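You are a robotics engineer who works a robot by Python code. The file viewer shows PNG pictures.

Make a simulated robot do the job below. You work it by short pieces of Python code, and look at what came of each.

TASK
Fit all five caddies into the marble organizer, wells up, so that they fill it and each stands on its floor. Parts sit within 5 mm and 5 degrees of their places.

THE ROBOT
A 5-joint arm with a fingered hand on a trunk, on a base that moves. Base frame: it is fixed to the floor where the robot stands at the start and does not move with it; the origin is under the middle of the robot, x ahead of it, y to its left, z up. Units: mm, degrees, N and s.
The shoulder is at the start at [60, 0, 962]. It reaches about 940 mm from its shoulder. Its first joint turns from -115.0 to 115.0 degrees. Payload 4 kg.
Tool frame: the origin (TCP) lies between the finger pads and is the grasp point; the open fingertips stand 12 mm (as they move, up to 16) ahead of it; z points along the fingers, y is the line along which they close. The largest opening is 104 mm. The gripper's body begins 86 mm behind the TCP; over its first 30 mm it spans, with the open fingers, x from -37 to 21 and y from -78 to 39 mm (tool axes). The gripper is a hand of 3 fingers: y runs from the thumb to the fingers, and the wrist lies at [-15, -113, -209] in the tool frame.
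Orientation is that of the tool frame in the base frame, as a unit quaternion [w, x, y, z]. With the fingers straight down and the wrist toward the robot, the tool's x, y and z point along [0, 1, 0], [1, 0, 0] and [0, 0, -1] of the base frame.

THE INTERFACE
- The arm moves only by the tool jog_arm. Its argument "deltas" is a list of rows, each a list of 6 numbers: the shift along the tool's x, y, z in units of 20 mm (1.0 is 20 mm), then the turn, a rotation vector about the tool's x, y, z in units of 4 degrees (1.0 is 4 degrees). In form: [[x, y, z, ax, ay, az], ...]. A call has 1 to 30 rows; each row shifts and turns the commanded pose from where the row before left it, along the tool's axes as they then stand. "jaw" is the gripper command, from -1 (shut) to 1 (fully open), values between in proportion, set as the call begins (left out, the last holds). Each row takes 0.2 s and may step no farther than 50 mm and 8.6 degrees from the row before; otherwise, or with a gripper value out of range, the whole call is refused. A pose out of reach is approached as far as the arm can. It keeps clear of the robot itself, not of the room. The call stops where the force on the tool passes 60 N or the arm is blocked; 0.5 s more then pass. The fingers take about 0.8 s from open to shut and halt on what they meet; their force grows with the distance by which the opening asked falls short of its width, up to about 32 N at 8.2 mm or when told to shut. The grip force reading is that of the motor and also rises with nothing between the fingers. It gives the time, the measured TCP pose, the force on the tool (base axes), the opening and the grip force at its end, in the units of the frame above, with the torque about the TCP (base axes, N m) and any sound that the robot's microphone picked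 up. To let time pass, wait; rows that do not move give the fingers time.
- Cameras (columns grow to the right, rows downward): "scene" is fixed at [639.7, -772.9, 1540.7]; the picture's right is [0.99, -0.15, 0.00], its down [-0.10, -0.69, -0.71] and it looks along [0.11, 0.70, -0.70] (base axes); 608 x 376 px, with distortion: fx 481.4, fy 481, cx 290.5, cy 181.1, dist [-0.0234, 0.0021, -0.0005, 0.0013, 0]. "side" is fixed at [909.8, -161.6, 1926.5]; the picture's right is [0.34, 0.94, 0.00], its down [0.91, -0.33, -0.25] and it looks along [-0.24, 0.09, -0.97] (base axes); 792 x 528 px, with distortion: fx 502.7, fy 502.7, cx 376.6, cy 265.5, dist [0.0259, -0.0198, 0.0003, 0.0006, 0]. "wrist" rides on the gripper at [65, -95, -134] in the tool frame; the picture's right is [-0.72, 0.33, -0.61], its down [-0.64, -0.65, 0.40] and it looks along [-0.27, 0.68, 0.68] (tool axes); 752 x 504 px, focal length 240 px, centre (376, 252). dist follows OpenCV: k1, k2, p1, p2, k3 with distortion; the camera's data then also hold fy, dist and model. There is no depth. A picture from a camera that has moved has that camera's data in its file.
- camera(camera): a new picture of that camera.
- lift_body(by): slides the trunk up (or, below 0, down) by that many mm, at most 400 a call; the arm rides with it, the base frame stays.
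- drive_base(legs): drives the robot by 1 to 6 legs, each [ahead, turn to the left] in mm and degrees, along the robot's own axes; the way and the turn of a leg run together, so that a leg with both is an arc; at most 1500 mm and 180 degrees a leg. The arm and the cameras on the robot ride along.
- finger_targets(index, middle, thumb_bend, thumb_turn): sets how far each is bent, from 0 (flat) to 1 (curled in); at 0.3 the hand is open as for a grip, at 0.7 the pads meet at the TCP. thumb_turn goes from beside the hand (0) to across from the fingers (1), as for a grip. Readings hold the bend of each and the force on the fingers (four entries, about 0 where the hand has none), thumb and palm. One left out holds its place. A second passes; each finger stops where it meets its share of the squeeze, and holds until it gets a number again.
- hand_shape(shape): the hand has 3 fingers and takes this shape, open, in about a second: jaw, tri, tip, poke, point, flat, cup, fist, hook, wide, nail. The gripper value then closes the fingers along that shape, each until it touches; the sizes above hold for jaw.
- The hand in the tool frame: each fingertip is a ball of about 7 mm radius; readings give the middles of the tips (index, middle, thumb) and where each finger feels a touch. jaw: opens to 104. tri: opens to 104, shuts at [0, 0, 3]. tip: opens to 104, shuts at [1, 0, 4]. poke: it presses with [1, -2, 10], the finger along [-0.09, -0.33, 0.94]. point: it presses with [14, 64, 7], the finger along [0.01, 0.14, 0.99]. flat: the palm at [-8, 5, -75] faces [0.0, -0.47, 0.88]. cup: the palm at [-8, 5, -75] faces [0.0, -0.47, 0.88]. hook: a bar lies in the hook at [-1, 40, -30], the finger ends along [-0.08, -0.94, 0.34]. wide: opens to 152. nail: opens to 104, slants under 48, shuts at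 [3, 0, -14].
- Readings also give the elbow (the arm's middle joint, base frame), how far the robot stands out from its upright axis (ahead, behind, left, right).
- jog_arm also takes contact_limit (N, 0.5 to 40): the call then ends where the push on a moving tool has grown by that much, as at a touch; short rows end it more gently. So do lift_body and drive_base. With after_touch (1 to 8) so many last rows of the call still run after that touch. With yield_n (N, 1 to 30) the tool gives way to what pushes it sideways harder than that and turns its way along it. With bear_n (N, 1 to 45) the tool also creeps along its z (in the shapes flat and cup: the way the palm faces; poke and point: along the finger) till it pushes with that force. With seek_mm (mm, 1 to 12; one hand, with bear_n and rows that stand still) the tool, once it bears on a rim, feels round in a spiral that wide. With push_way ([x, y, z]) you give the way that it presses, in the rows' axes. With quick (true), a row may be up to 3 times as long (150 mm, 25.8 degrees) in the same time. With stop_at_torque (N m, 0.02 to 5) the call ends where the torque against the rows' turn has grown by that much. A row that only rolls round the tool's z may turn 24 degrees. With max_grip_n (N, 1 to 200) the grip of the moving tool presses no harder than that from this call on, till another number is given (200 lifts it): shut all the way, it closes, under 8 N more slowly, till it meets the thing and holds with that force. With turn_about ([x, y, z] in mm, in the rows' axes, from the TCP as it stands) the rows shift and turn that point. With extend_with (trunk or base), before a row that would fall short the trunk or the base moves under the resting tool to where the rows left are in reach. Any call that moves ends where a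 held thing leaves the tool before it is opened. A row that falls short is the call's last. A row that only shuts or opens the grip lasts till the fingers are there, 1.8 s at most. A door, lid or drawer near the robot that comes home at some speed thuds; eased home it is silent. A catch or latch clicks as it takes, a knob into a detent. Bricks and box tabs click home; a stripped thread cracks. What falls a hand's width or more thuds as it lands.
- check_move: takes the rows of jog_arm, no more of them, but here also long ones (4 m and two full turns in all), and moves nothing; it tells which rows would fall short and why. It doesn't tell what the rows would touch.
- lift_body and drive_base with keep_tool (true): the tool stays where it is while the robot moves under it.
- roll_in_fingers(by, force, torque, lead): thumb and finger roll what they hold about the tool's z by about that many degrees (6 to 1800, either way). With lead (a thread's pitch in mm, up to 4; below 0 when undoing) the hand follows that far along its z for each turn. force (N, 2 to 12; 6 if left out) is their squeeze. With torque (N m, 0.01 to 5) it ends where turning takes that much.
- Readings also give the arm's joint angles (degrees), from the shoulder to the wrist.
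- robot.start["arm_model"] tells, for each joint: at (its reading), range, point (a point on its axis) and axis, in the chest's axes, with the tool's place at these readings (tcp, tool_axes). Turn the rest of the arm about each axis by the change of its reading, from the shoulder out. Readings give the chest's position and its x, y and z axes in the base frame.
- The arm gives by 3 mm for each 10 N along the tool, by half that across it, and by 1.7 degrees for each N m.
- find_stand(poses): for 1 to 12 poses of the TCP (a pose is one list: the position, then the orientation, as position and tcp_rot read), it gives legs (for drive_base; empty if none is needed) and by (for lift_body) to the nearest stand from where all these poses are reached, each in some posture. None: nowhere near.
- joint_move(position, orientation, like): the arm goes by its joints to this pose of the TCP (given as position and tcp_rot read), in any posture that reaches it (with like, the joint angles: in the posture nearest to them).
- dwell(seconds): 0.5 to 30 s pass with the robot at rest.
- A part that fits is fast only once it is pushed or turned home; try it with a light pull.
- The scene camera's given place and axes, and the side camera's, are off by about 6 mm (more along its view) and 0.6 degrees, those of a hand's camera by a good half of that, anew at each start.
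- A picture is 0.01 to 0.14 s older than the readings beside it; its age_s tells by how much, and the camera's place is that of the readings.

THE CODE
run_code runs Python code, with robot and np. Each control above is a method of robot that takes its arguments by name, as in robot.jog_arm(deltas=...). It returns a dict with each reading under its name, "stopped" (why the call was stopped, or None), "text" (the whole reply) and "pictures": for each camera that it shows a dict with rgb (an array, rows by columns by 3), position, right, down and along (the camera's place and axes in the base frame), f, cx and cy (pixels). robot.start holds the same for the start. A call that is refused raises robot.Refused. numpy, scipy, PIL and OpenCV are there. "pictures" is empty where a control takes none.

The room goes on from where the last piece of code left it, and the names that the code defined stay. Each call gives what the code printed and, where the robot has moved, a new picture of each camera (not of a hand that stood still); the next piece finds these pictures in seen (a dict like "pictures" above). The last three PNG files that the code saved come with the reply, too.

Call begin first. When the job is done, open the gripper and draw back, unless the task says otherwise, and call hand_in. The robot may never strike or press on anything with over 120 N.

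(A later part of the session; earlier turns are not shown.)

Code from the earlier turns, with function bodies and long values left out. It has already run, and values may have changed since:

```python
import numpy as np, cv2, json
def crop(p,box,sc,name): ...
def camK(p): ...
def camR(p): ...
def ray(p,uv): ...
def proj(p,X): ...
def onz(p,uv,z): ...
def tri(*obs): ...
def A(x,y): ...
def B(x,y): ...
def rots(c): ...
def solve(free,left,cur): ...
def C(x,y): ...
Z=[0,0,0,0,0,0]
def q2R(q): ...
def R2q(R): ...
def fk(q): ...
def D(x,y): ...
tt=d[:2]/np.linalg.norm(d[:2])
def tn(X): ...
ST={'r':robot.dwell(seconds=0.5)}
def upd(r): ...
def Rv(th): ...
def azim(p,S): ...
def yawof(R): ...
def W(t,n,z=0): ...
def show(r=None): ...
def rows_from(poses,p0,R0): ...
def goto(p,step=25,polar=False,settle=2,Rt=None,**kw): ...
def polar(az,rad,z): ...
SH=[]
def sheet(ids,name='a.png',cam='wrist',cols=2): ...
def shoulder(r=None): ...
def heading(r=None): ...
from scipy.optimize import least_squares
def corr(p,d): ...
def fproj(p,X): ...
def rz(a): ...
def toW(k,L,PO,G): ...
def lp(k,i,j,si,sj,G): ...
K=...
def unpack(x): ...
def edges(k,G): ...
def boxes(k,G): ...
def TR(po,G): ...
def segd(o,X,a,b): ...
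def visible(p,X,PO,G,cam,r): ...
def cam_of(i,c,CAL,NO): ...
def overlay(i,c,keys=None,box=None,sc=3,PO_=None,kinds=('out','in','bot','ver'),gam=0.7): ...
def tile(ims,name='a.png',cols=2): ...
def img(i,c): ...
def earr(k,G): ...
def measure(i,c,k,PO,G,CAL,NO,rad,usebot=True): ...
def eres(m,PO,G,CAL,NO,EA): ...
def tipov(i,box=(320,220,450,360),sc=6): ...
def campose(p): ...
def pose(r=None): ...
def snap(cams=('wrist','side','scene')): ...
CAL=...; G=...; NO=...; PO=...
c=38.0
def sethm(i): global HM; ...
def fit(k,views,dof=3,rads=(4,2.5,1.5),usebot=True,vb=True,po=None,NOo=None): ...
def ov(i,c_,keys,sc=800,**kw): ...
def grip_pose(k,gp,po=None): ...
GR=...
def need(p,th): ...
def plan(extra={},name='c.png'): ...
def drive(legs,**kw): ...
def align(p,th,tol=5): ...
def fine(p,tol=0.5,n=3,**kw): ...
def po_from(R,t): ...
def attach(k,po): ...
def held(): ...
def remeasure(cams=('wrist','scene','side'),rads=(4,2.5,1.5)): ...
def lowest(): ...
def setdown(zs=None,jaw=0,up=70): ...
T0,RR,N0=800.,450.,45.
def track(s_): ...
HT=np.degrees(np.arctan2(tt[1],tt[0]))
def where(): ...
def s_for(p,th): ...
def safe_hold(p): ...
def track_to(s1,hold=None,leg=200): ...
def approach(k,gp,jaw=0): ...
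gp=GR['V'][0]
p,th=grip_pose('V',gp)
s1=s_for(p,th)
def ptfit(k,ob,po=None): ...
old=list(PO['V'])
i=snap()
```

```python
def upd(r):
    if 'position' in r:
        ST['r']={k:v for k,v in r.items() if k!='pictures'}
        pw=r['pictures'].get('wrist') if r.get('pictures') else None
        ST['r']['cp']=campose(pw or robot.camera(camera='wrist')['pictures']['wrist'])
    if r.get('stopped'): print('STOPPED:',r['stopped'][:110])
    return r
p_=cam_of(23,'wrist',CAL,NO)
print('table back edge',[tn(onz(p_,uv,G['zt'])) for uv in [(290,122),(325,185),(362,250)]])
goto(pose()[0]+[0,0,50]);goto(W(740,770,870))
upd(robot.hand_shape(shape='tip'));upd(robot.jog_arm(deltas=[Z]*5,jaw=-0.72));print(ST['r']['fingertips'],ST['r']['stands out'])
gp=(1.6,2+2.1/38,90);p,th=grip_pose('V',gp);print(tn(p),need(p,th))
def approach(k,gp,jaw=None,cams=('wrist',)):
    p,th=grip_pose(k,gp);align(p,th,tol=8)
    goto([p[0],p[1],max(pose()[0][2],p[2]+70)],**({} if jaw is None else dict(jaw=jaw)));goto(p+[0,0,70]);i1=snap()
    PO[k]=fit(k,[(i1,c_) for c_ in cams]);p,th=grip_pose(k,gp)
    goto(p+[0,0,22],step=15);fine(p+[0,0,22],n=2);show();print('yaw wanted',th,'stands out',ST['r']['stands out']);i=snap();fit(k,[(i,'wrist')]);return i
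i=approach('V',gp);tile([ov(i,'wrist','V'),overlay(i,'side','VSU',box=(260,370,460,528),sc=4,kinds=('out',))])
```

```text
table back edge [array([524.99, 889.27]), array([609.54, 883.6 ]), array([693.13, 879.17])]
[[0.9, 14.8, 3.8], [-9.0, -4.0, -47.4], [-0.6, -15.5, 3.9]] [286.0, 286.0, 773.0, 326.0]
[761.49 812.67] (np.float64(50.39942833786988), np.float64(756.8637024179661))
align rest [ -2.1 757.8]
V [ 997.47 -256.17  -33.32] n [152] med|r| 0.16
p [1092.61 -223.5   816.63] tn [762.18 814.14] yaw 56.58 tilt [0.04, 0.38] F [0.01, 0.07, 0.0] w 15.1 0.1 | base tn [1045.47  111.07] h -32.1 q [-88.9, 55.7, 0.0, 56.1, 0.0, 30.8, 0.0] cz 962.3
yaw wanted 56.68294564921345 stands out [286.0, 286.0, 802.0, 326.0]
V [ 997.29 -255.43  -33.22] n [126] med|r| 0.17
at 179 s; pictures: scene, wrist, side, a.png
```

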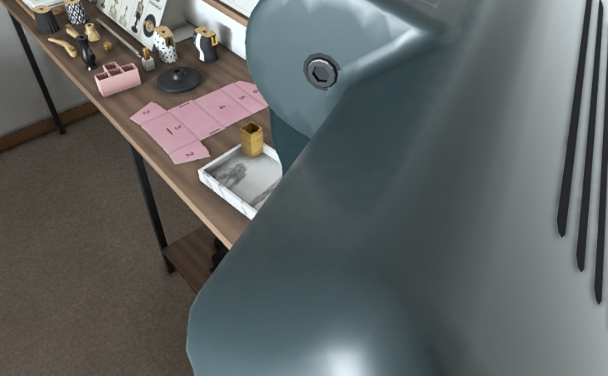

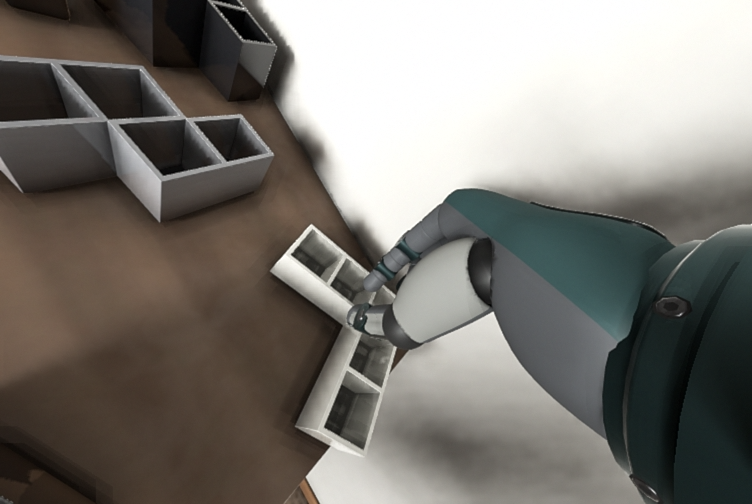

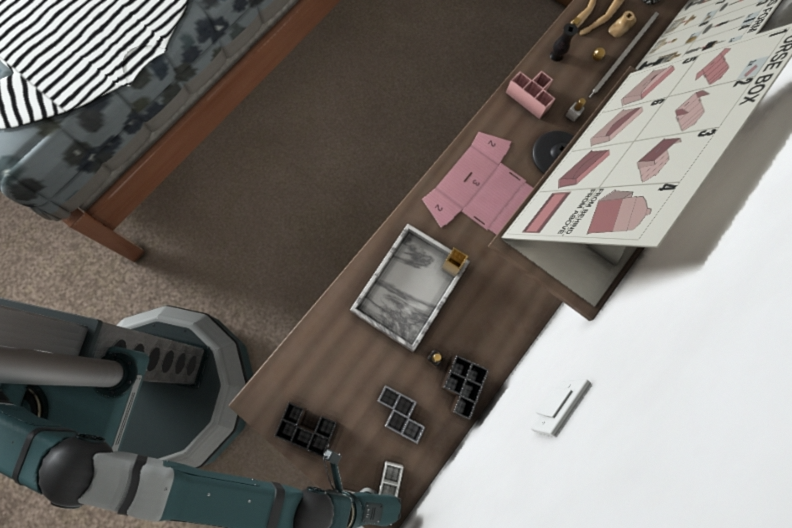

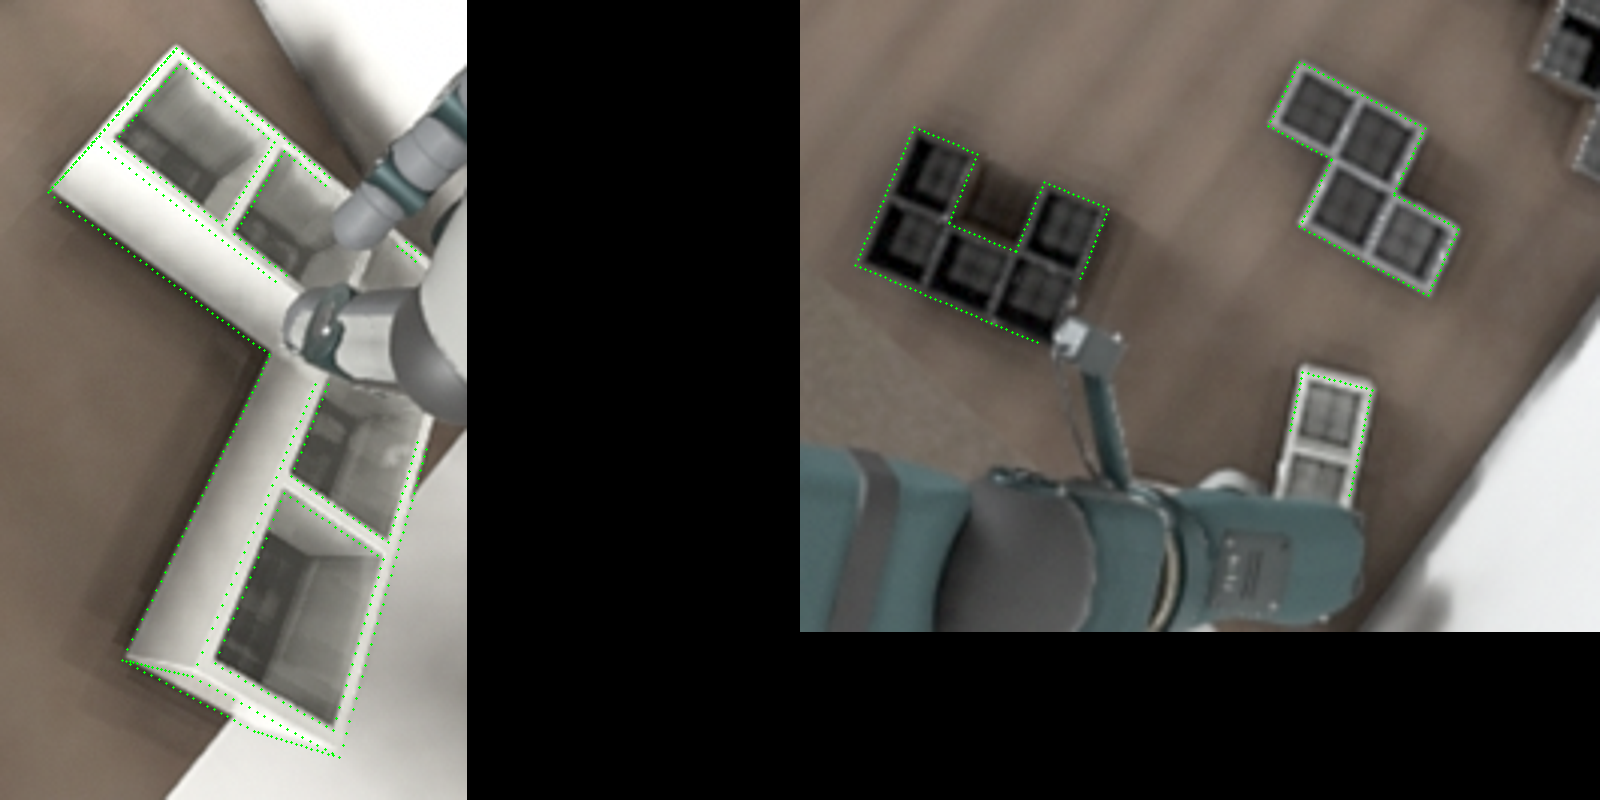

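```python
def grasp(k,gp,depth=10,force=14,lift=12,cams=('wrist','side','scene')):
    p,th=grip_pose(k,gp)
    r=goto(p+[0,0,-depth],step=4,contact_limit=3)
    if r['stopped'] or max(r['finger forces'])>1: show();print(r['finger forces'],r.get('touch'));return snap()
    if pose()[0][2]>p[2]-depth+1: goto(p+[0,0,-depth],step=2,contact_limit=3)
    r=upd(robot.jog_arm(deltas=[Z]*6,jaw=-1,max_grip_n=force));show();print(r['fingertips'],r['finger forces'],r.get('touch'))
    attach(k,PO[k]);goto(pose()[0]+[0,0,lift],step=4);r=upd(robot.dwell(seconds=1.5));show();print(r['finger forces'],r.get('touch'))
    return remeasure(cams,rads=(6,4,2.5,1.5))
i=grasp('V',gp,depth=5,force=14,cams=('wrist',));tile([ov(i,'wrist','V'),overlay(i,'side','VSU',box=(260,370,460,528),sc=4,kinds=('out',))])
```

```text
p [1090.88 -224.61  790.28] tn [762.22 812.09] yaw 57.00 tilt [-0.16, 0.16] F [0.08, 0.25, 0.0] w 0.0 14.0 | base tn [1045.47  111.07] h -32.1 q [-89.0, 57.3, 0.0, 57.4, 0.0, 28.1, -0.2] cz 962.3
[[2.2, 3.1, 3.5], [-9.0, -3.2, -58.1], [-0.6, -8.3, 3.5]] [13.1, 0.0, 0.1, 0.1, 13.1, 0.1] [[1.0, -0.6, 3.8], None, [0.1, -3.7, 2.6]]
p [1090.68 -224.78  801.84] tn [762.26 811.83] yaw 56.94 tilt [-0.12, 0.1] F [-0.1, -0.05, -0.89] w 0.0 13.8 | base tn [1045.47  111.07] h -32.1 q [-89.0, 56.3, 0.0, 57.2, 0.0, 29.3, -0.2] cz 962.3
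[12.4, 0.0, 0.1, 0.1, 12.4, 0.1] [[2.3, -1.2, 3.6], None, [1.3, -4.4, 3.1]]
V [1001.66 -262.59  -29.77   14.63    0.94    1.75] n [29] med|r| 0.14
  change vs predicted [ 4.45 -6.32  3.6   2.95  0.99  1.71]
at 186 s; pictures: scene, wrist, side, a.png
```

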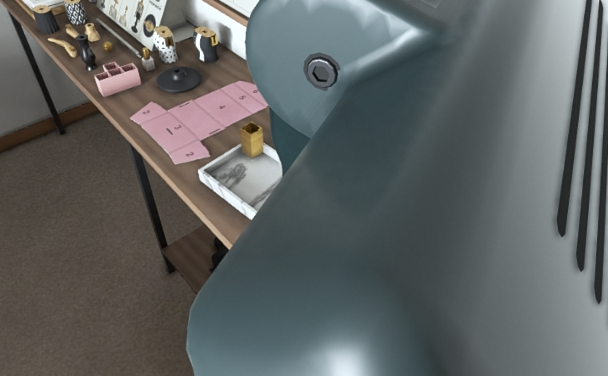

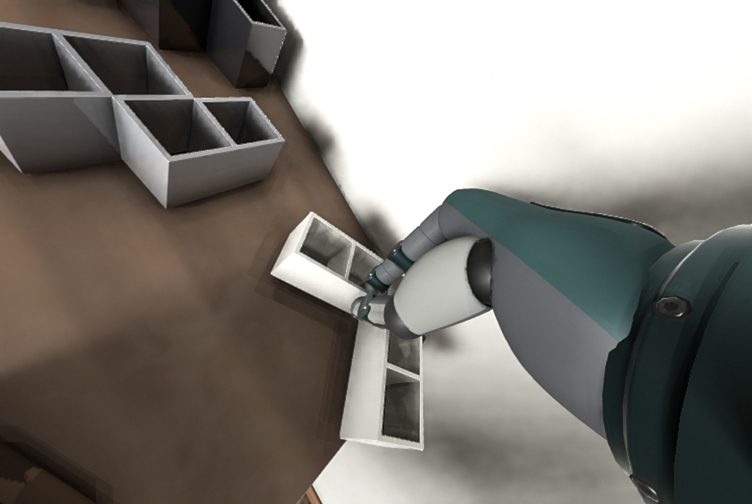

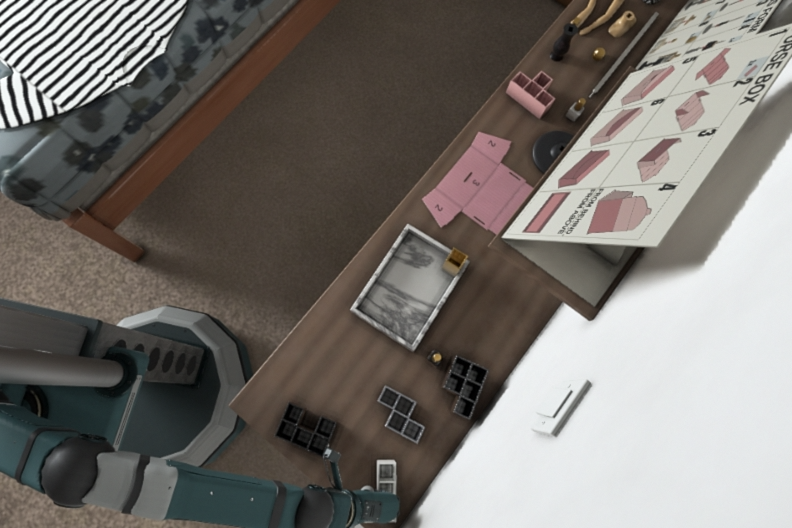

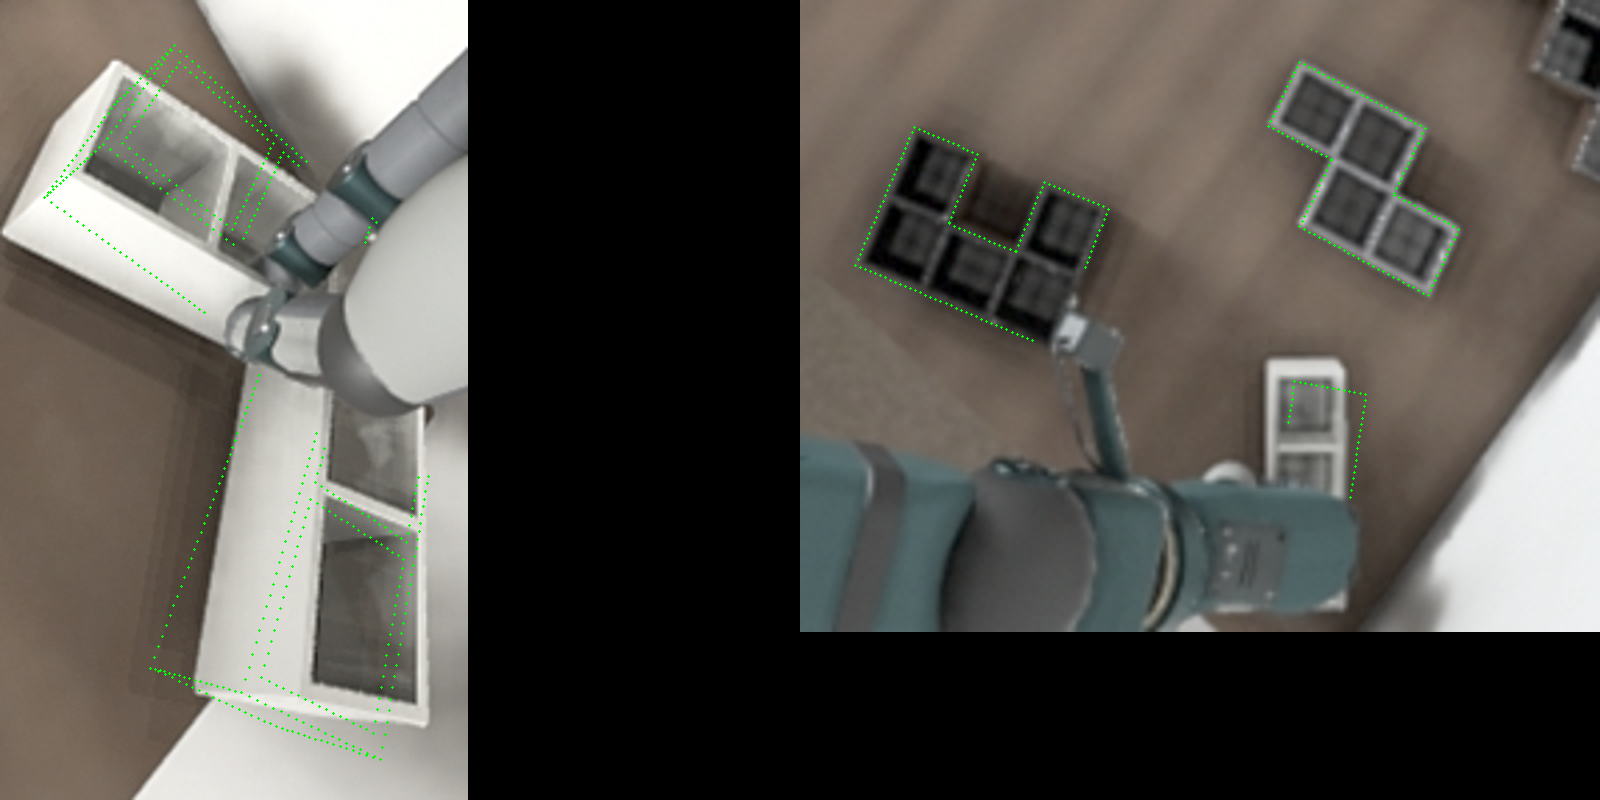

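```python
def score(k,views,po):
    P2=dict(PO);P2[k]=list(po);EA={k:earr(k,G)};sc_=0
    for i_,c_ in views:
        if c_=='wrist': sethm(i_)
        m=measure(i_,c_,k,P2,G,CAL,NO,2)
        if m: r_=eres(m,P2,G,CAL,NO,EA)/m['wt'];sc_+=(m['wt']*np.exp(-.5*(r_/.6)**2)).sum()
    return sc_
def multi(k,views,po,piv,yaws=(-12,-8,-4,0,4,8,12,16),dof=6):
    R,t=TR(po,G);out=[]
    for a in yaws:
        q=po_from(rz(a)@R,piv+rz(a)@(t-piv));q=fit(k,views,dof=3 if dof==3 else 6,rads=(7,4,2.5,1.5),vb=False,po=q[:dof]);out.append((score(k,views,q),a,q))
    out.sort(key=lambda o:-o[0]);print([(round(o[0]),o[1]) for o in out],np.round(out[0][2],2));return out[0][2]
PO['V']=multi('V',[(i,'wrist')],held(),pose()[0],yaws=(6,9,12,15));attach('V',PO['V'])
upd(robot.dwell(seconds=8));i=remeasure(('wrist',));show()
tile([ov(i,'wrist','V'),overlay(i,'side','VSU',box=(260,370,460,528),sc=4,kinds=('out',))])
```

```text
[(61, 9), (61, 12), (60, 15), (35, 6)] [1003.3  -279.4   -20.21   20.22   -3.71    2.68]
V [1003.25 -275.87  -22.03   16.41   -1.15    3.  ] n [58] med|r| 0.21
  change vs predicted [-0.05  3.53 -1.81 -3.81  2.56  0.32]
p [1090.68 -224.78  801.84] tn [762.26 811.83] yaw 56.94 tilt [-0.12, 0.1] F [-0.05, -0.06, -0.87] w 0.0 14.1 | base tn [1045.47  111.07] h -32.1 q [-89.0, 56.3, 0.0, 57.2, 0.0, 29.3, -0.2] cz 962.3
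at 194 s; pictures: scene, wrist, side, a.png
```

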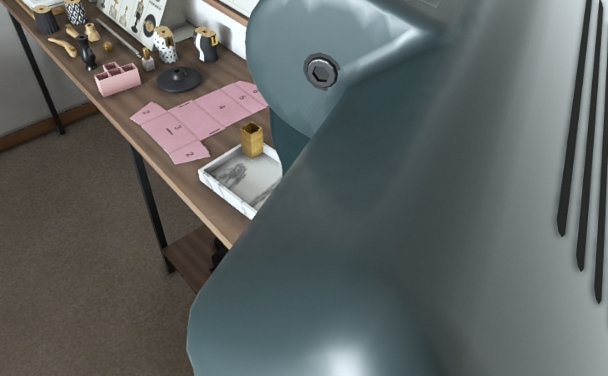

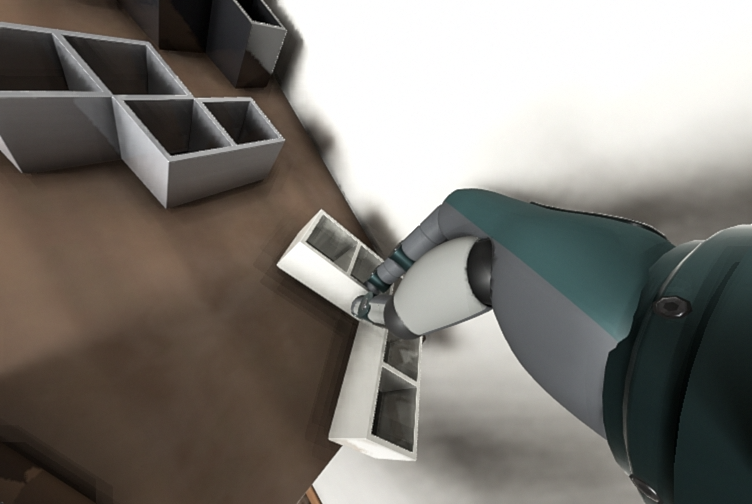

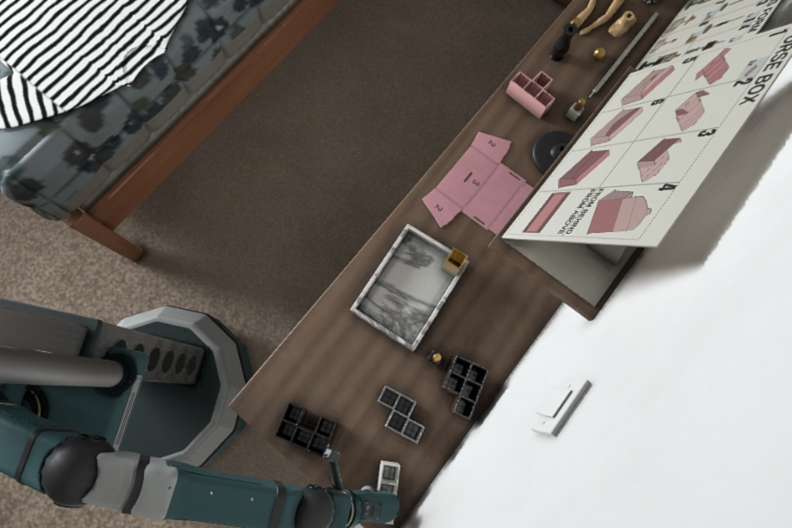

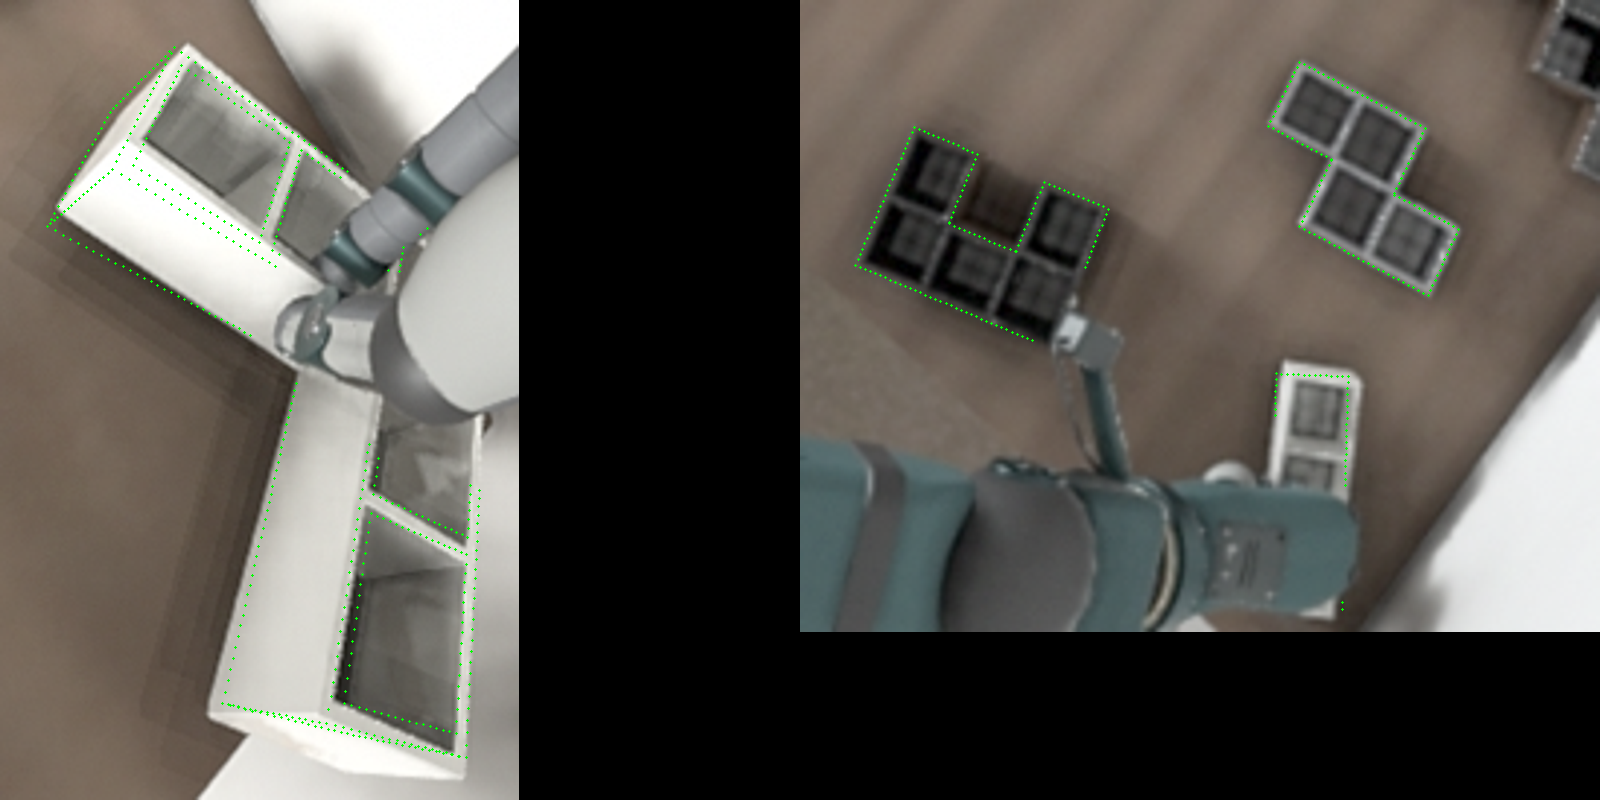

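```python
goto(pose()[0]+[0,0,62],step=20,settle=0);goto(W(618,575,864),step=25);goto(W(618,575,810),step=15)
r=goto(W(618,575,785),step=2,contact_limit=3);show();print(r['finger forces'],r.get('touch'))
i=snap();tile([ov(i,'wrist','V',PO_=dict(PO,V=held())),overlay(i,'side','V',box=(260,320,420,460),sc=5,kinds=('out',),PO_=dict(PO,V=held()))])
```

```text
p [ 890.82 -227.38  866.14] tn [659.9  640.15] yaw 71.05 tilt [0.04, -0.1] F [-0.09, 0.1, -0.64] w 0.0 13.8 | base tn [1045.47  111.07] h -32.1 q [-103.3, 36.1, 0.0, 82.9, 0.0, 24.1, 0.2] cz 962.0
[13.1, 0.0, 0.1, 0.0, 13.0, 0.0] [[1.1, 0.0, 3.8], None, [1.5, -3.2, 2.6]]
at 210 s; pictures: scene, wrist, side, a.png
```

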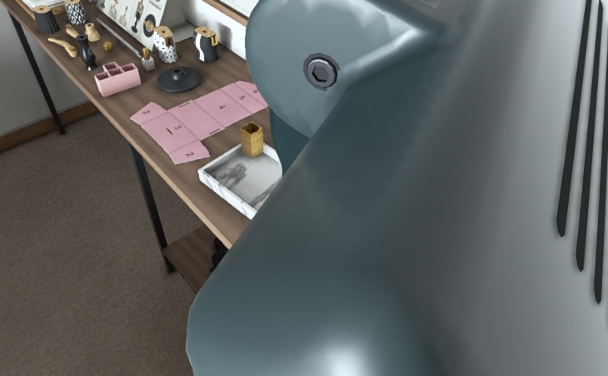

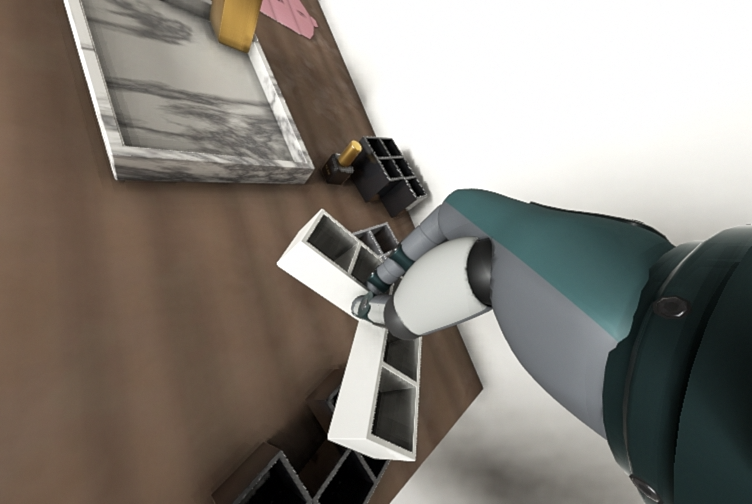

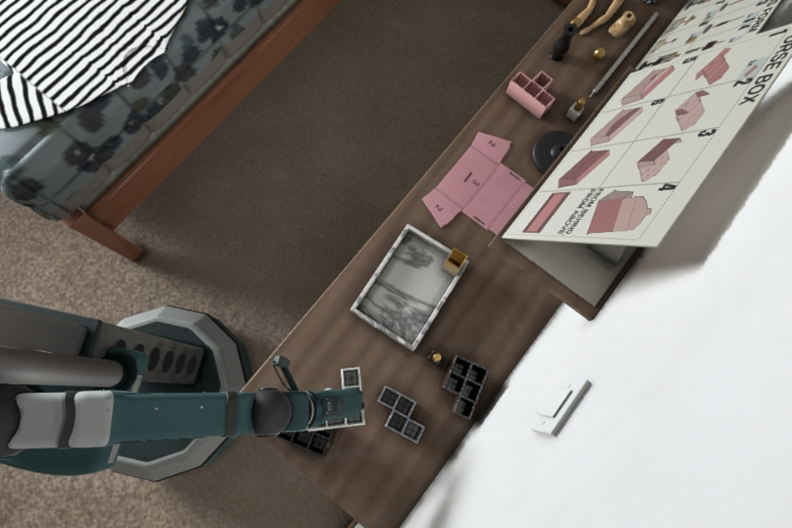

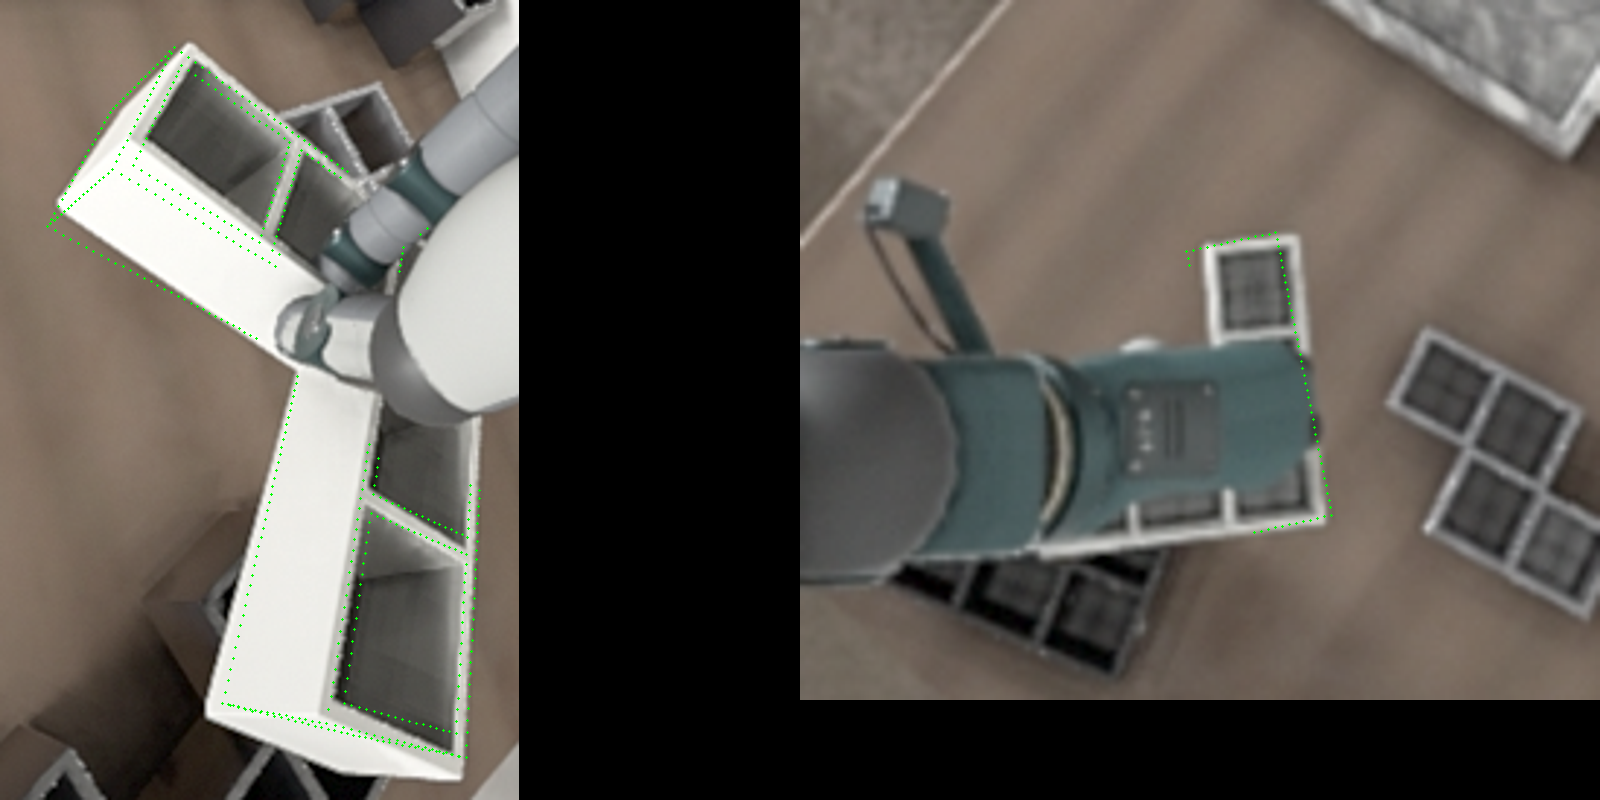

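```python
print(ST['r']['text'])
p0,R0=pose();S=shoulder()
def chk(p):
    p0,R0=pose();S=shoulder();return robot.check_move(deltas=rows_from([(p,Rv(azim(p,S)))],p0,R0))['text']
print(chk(W(618,575,864)));print(chk(p0+[0,0,-40]))
PO['V']=multi('V',[(i,'wrist'),(i,'side')],held(),pose()[0],yaws=(-6,-3,0));attach('V',PO['V'])
```

```text
time: 210.0
position: [891.6, -226.5, 864.9]
tcp_rot: [0.0, 0.164, 0.986, 0.0]
contact_force: [0.1, 0.3, -1.2]
mean force: [-0.09, 0.1, -0.64]
torque: [-0.02, 0.02, 0.03]
grip_width: 0.0
grasp_force: 13.8
shape: tip
bend: [0.69, 1.0, 0.69, 1.0]
finger forces: [13.1, 0.0, 0.1, 0.0, 13.0, 0.0]
fingertips: [[2.2, 4.4, 3.8], [-8.7, -2.5, -59.5], [0.4, -7.4, 2.6]]
touch: [[1.1, 0.0, 3.8], -, [1.5, -3.2, 2.6]]
joint angles: [-103.3, 36.1, 0.0, 82.9, 0.0, 24.1, 0.2]
elbow: [763.7, -648.0, 1216.6]
joints allow a turn about the tool's z of: [0.0, 0.0]
trunk travel left (down, up): [-475.0, 515.0]
robot x, y, heading: [641.7, -832.8, -32.1]
stands out: [286.0, 286.0, 696.0, 326.0]
chest position: [639.4, -833.2, 962.0]
chest axes: [[0.8466, -0.5322, 0.0], [0.5322, 0.8466, -0.0003], [0.0001, 0.0003, 1.0]]
would fall short: row 1 (row 1: the arm would meet the robot's body; short by 78.0 mm and 6.0 degrees; the last pose is in reach with the trunk moved by 200.0 mm; with extend_with the robot looks for a place from which the rows are in reach)
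fingertips at the last pose, as now bent (base frame): [[812.0, -220.0, 859.0], [822.0, -228.0, 922.0], [811.0, -232.0, 861.0]]
would fall short: row 1 (row 1: the arm would meet the robot's body; short by 37.0 mm and 0.0 degrees; the last pose is in reach with the trunk moved by 50.0 mm; with extend_with the robot looks for a place from which the rows are in reach)
fingertips at the last pose, as now bent (base frame): [[890.0, -221.0, 821.0], [899.0, -230.0, 884.0], [887.0, -232.0, 823.0]]
[(79, 0), (79, -3), (79, -6)] [ 810.74 -291.75  -13.75   88.71   -6.45    2.87]
at 210 s; pictures: scene, wrist, side
```

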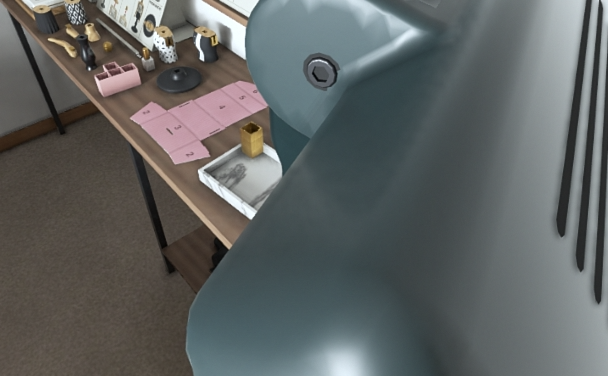

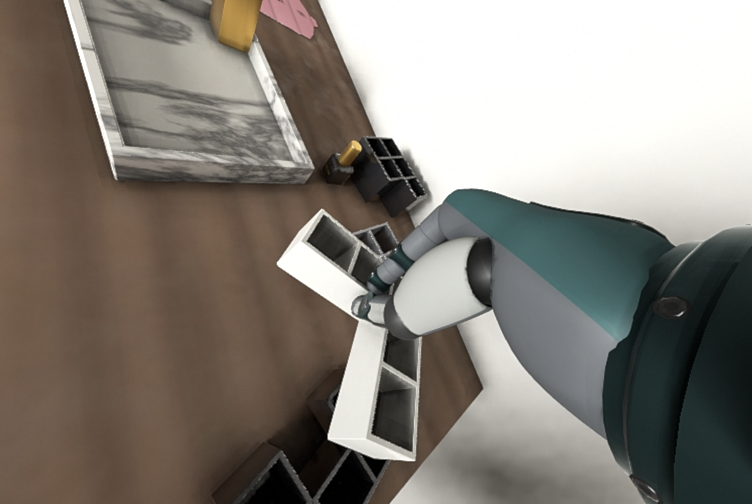

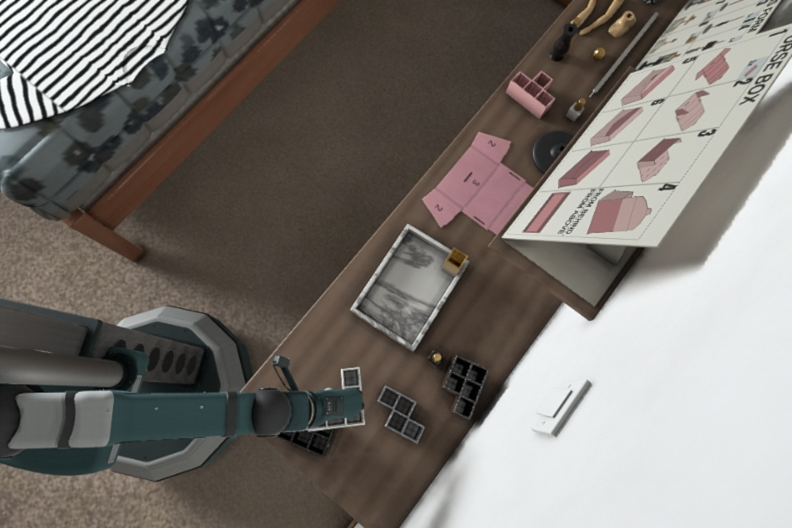

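```python
def safe_hold(p):
    S=shoulder();a=(np.degrees(azim(p,S))-heading()+180)%360-180
    if a>100.5:
        rr=np.linalg.norm((p-S)[:2]);return polar(heading()+100.5+np.degrees(np.arcsin(15/rr)),rr,p[2])
    return p
_goto=goto
def goto(p,**kw):
    r=_goto(p,**kw);e=np.linalg.norm(pose()[0]-np.array(p,float))
    if not r.get('stopped') and e>(6 if kw.get('settle',2) else 30): print(r['text']);raise RuntimeError('fell short by %.1f'%e)
    return r
goto(W(690,630,872),step=15);show()
h=W(595,565,872);s1=s_for(h,86.3)
track_to(s1,hold=h,leg=70);show();i=remeasure(('wrist','side'));plan()
```

```text
p [ 895.98 -257.69  871.16] tn [688.43 628.69] yaw 70.01 tilt [-0.11, 0.3] F [0.16, -0.75, -0.84] w 0.0 14.6 | base tn [1045.47  111.07] h -32.1 q [-102.0, 31.1, 0.0, 90.3, 0.0, 21.3, -0.3] cz 962.0
track s 324 radius 660 q1 -103 err 0.1
at [322.4 -10.5   0.2]
p [ 823.94 -211.97  870.09] tn [611.78 591.22] yaw 83.24 tilt [-0.1, 0.14] F [-0.21, -0.1, -0.51] w 0.0 14.5 | base tn [1103.74  147.69] h -17.1 q [-100.5, 35.6, 0.0, 82.8, 0.0, 24.4, 0.0] cz 961.8
V [ 759.03 -291.62   -1.66   92.72   -6.38    3.05] n [100, 29] med|r| 0.13
  change vs predicted [-0.28  0.12 -0.09  0.55 -0.15  0.34]
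at 216 s; pictures: scene, wrist, side, c.png
```

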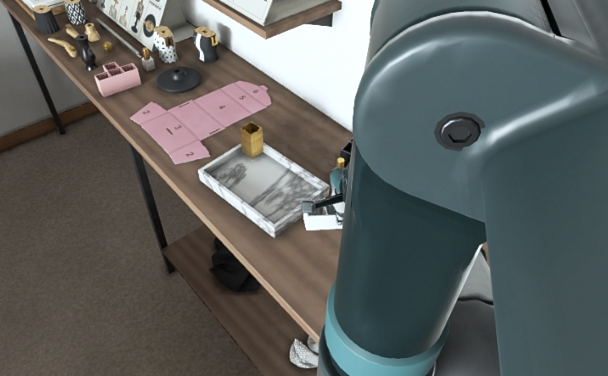

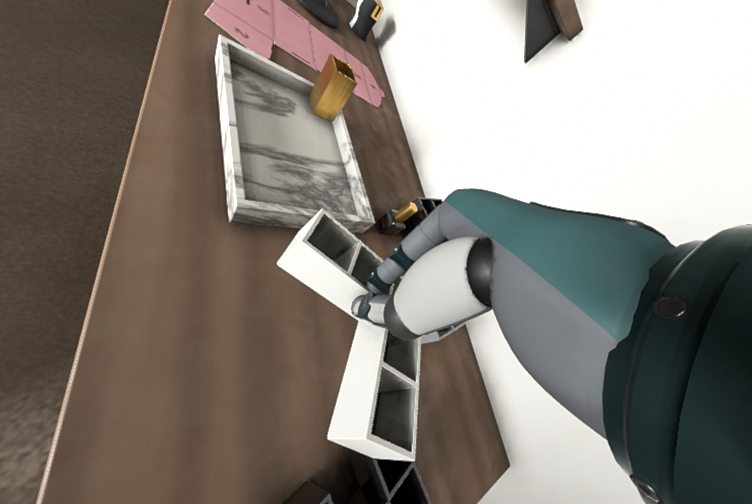

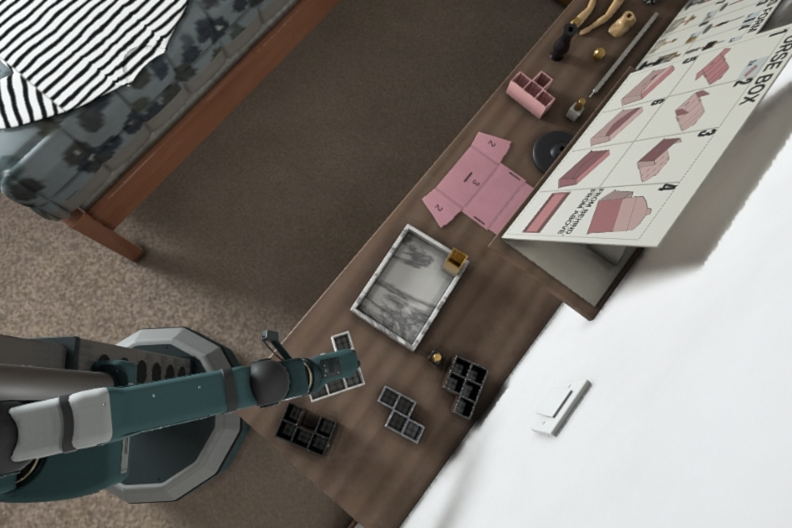

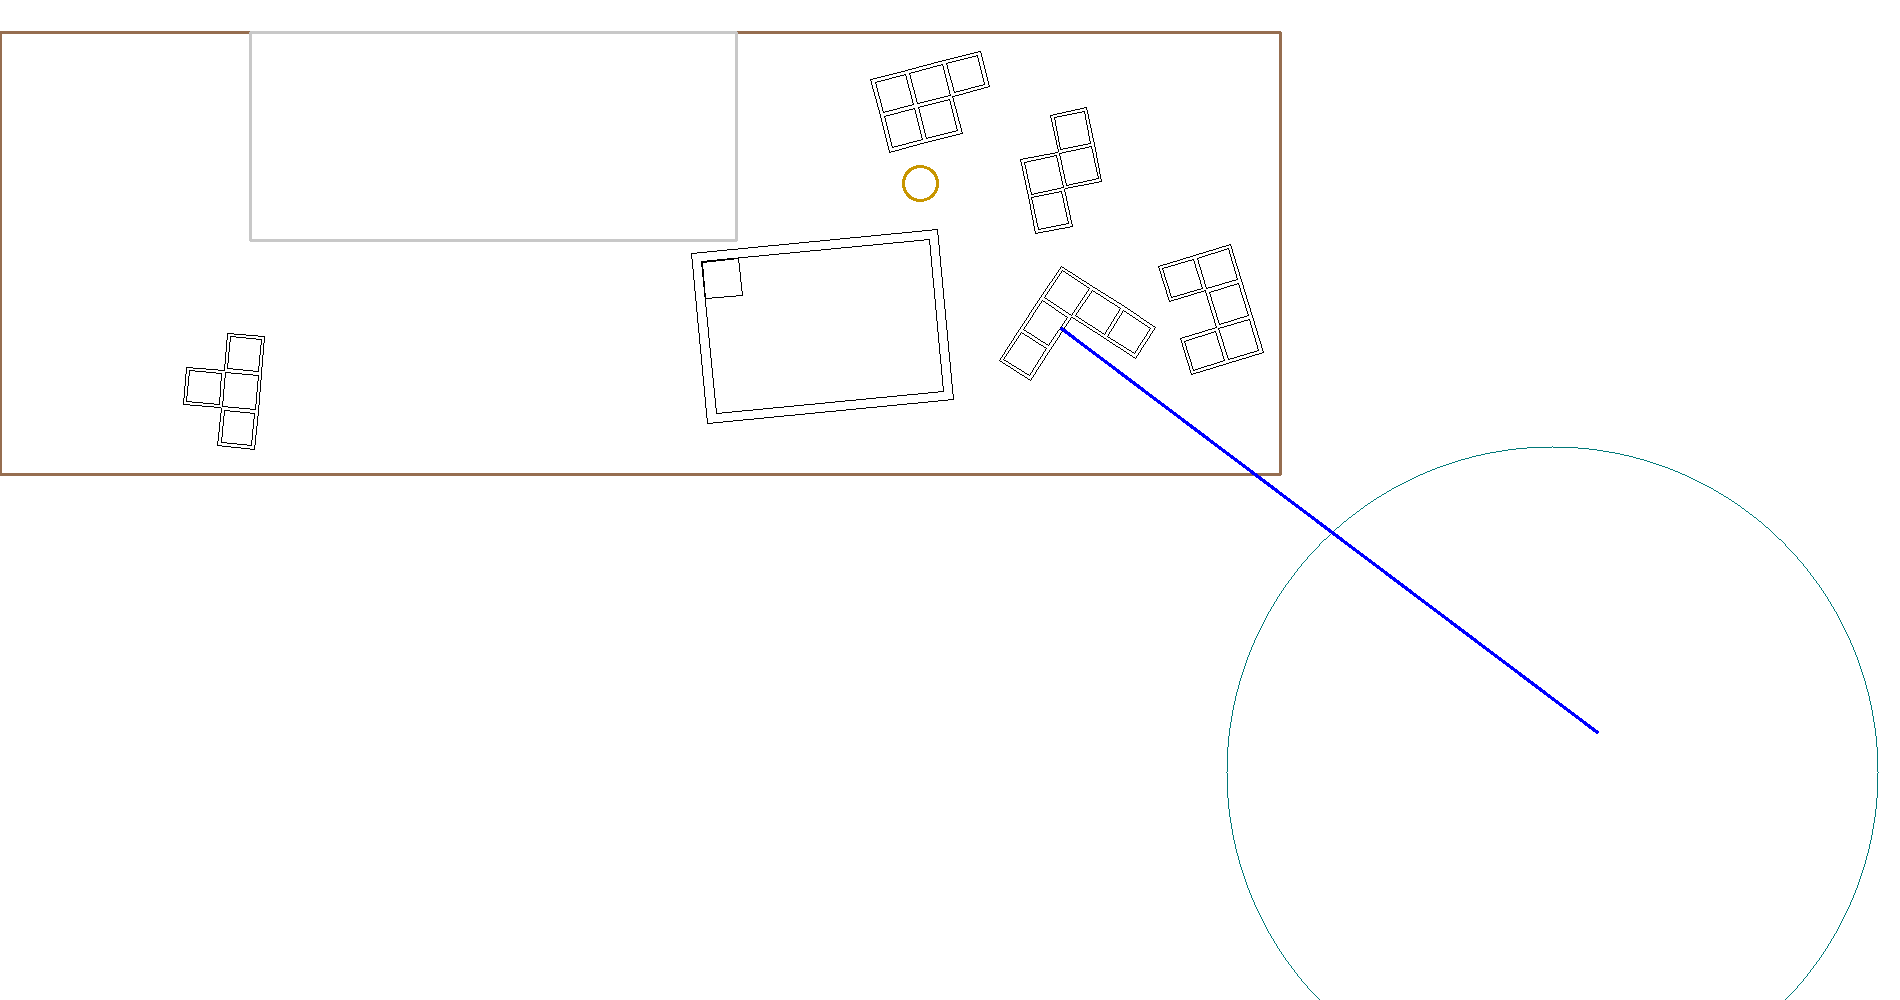

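```python
drive([[0,7]]);goto(h,step=15);show()
print('lowest',lowest()-G['zt'])
goto(pose()[0]+[0,0,G['zt']+6-lowest()],step=10)
r=goto([h[0],h[1],786],step=1.5,contact_limit=3);show();print(r['finger forces'],r.get('touch'))
i=snap();q=held();q[3:]=[0,0,0];PO['V']=multi('V',[(i,'wrist'),(i,'side')],q,pose()[0],yaws=(-4,0,4));tile([ov(i,'wrist','V'),ov(i,'side','V')])
```

```text
p [ 791.34 -211.49  873.36] tn [594.3 563.7] yaw 85.77 tilt [0.11, -0.4] F [0.09, -0.18, -0.91] w 0.0 13.8 | base tn [1103.3   147.72] h -10.1 q [-96.2, 34.1, 0.0, 84.6, 0.0, 24.5, 0.2] cz 961.8
lowest 76.83418629686321
STOPPED: stopped in row 11: the force on the tool changed by as much as was asked; the commanded pose now lies on the r
p [ 793.38 -211.01  790.54] tn [594.96 565.68] yaw 86.16 tilt [-0.3, 0.1] F [-0.6, 1.0, 0.9] w 0.0 14.0 | base tn [1103.3   147.72] h -10.1 q [-96.0, 40.8, 0.0, 88.2, 0.0, 13.9, -0.4] cz 961.8
[13.2, 0.0, 0.1, 0.0, 13.3, 0.0] [[2.0, -0.6, 4.7], None, [1.5, -3.0, 1.5]]
[(89, 4), (89, 0), (89, -4)] [ 734.03 -292.2     1.46    0.91   -0.25   -0.41]
at 223 s; pictures: scene, wrist, side, a.png
```

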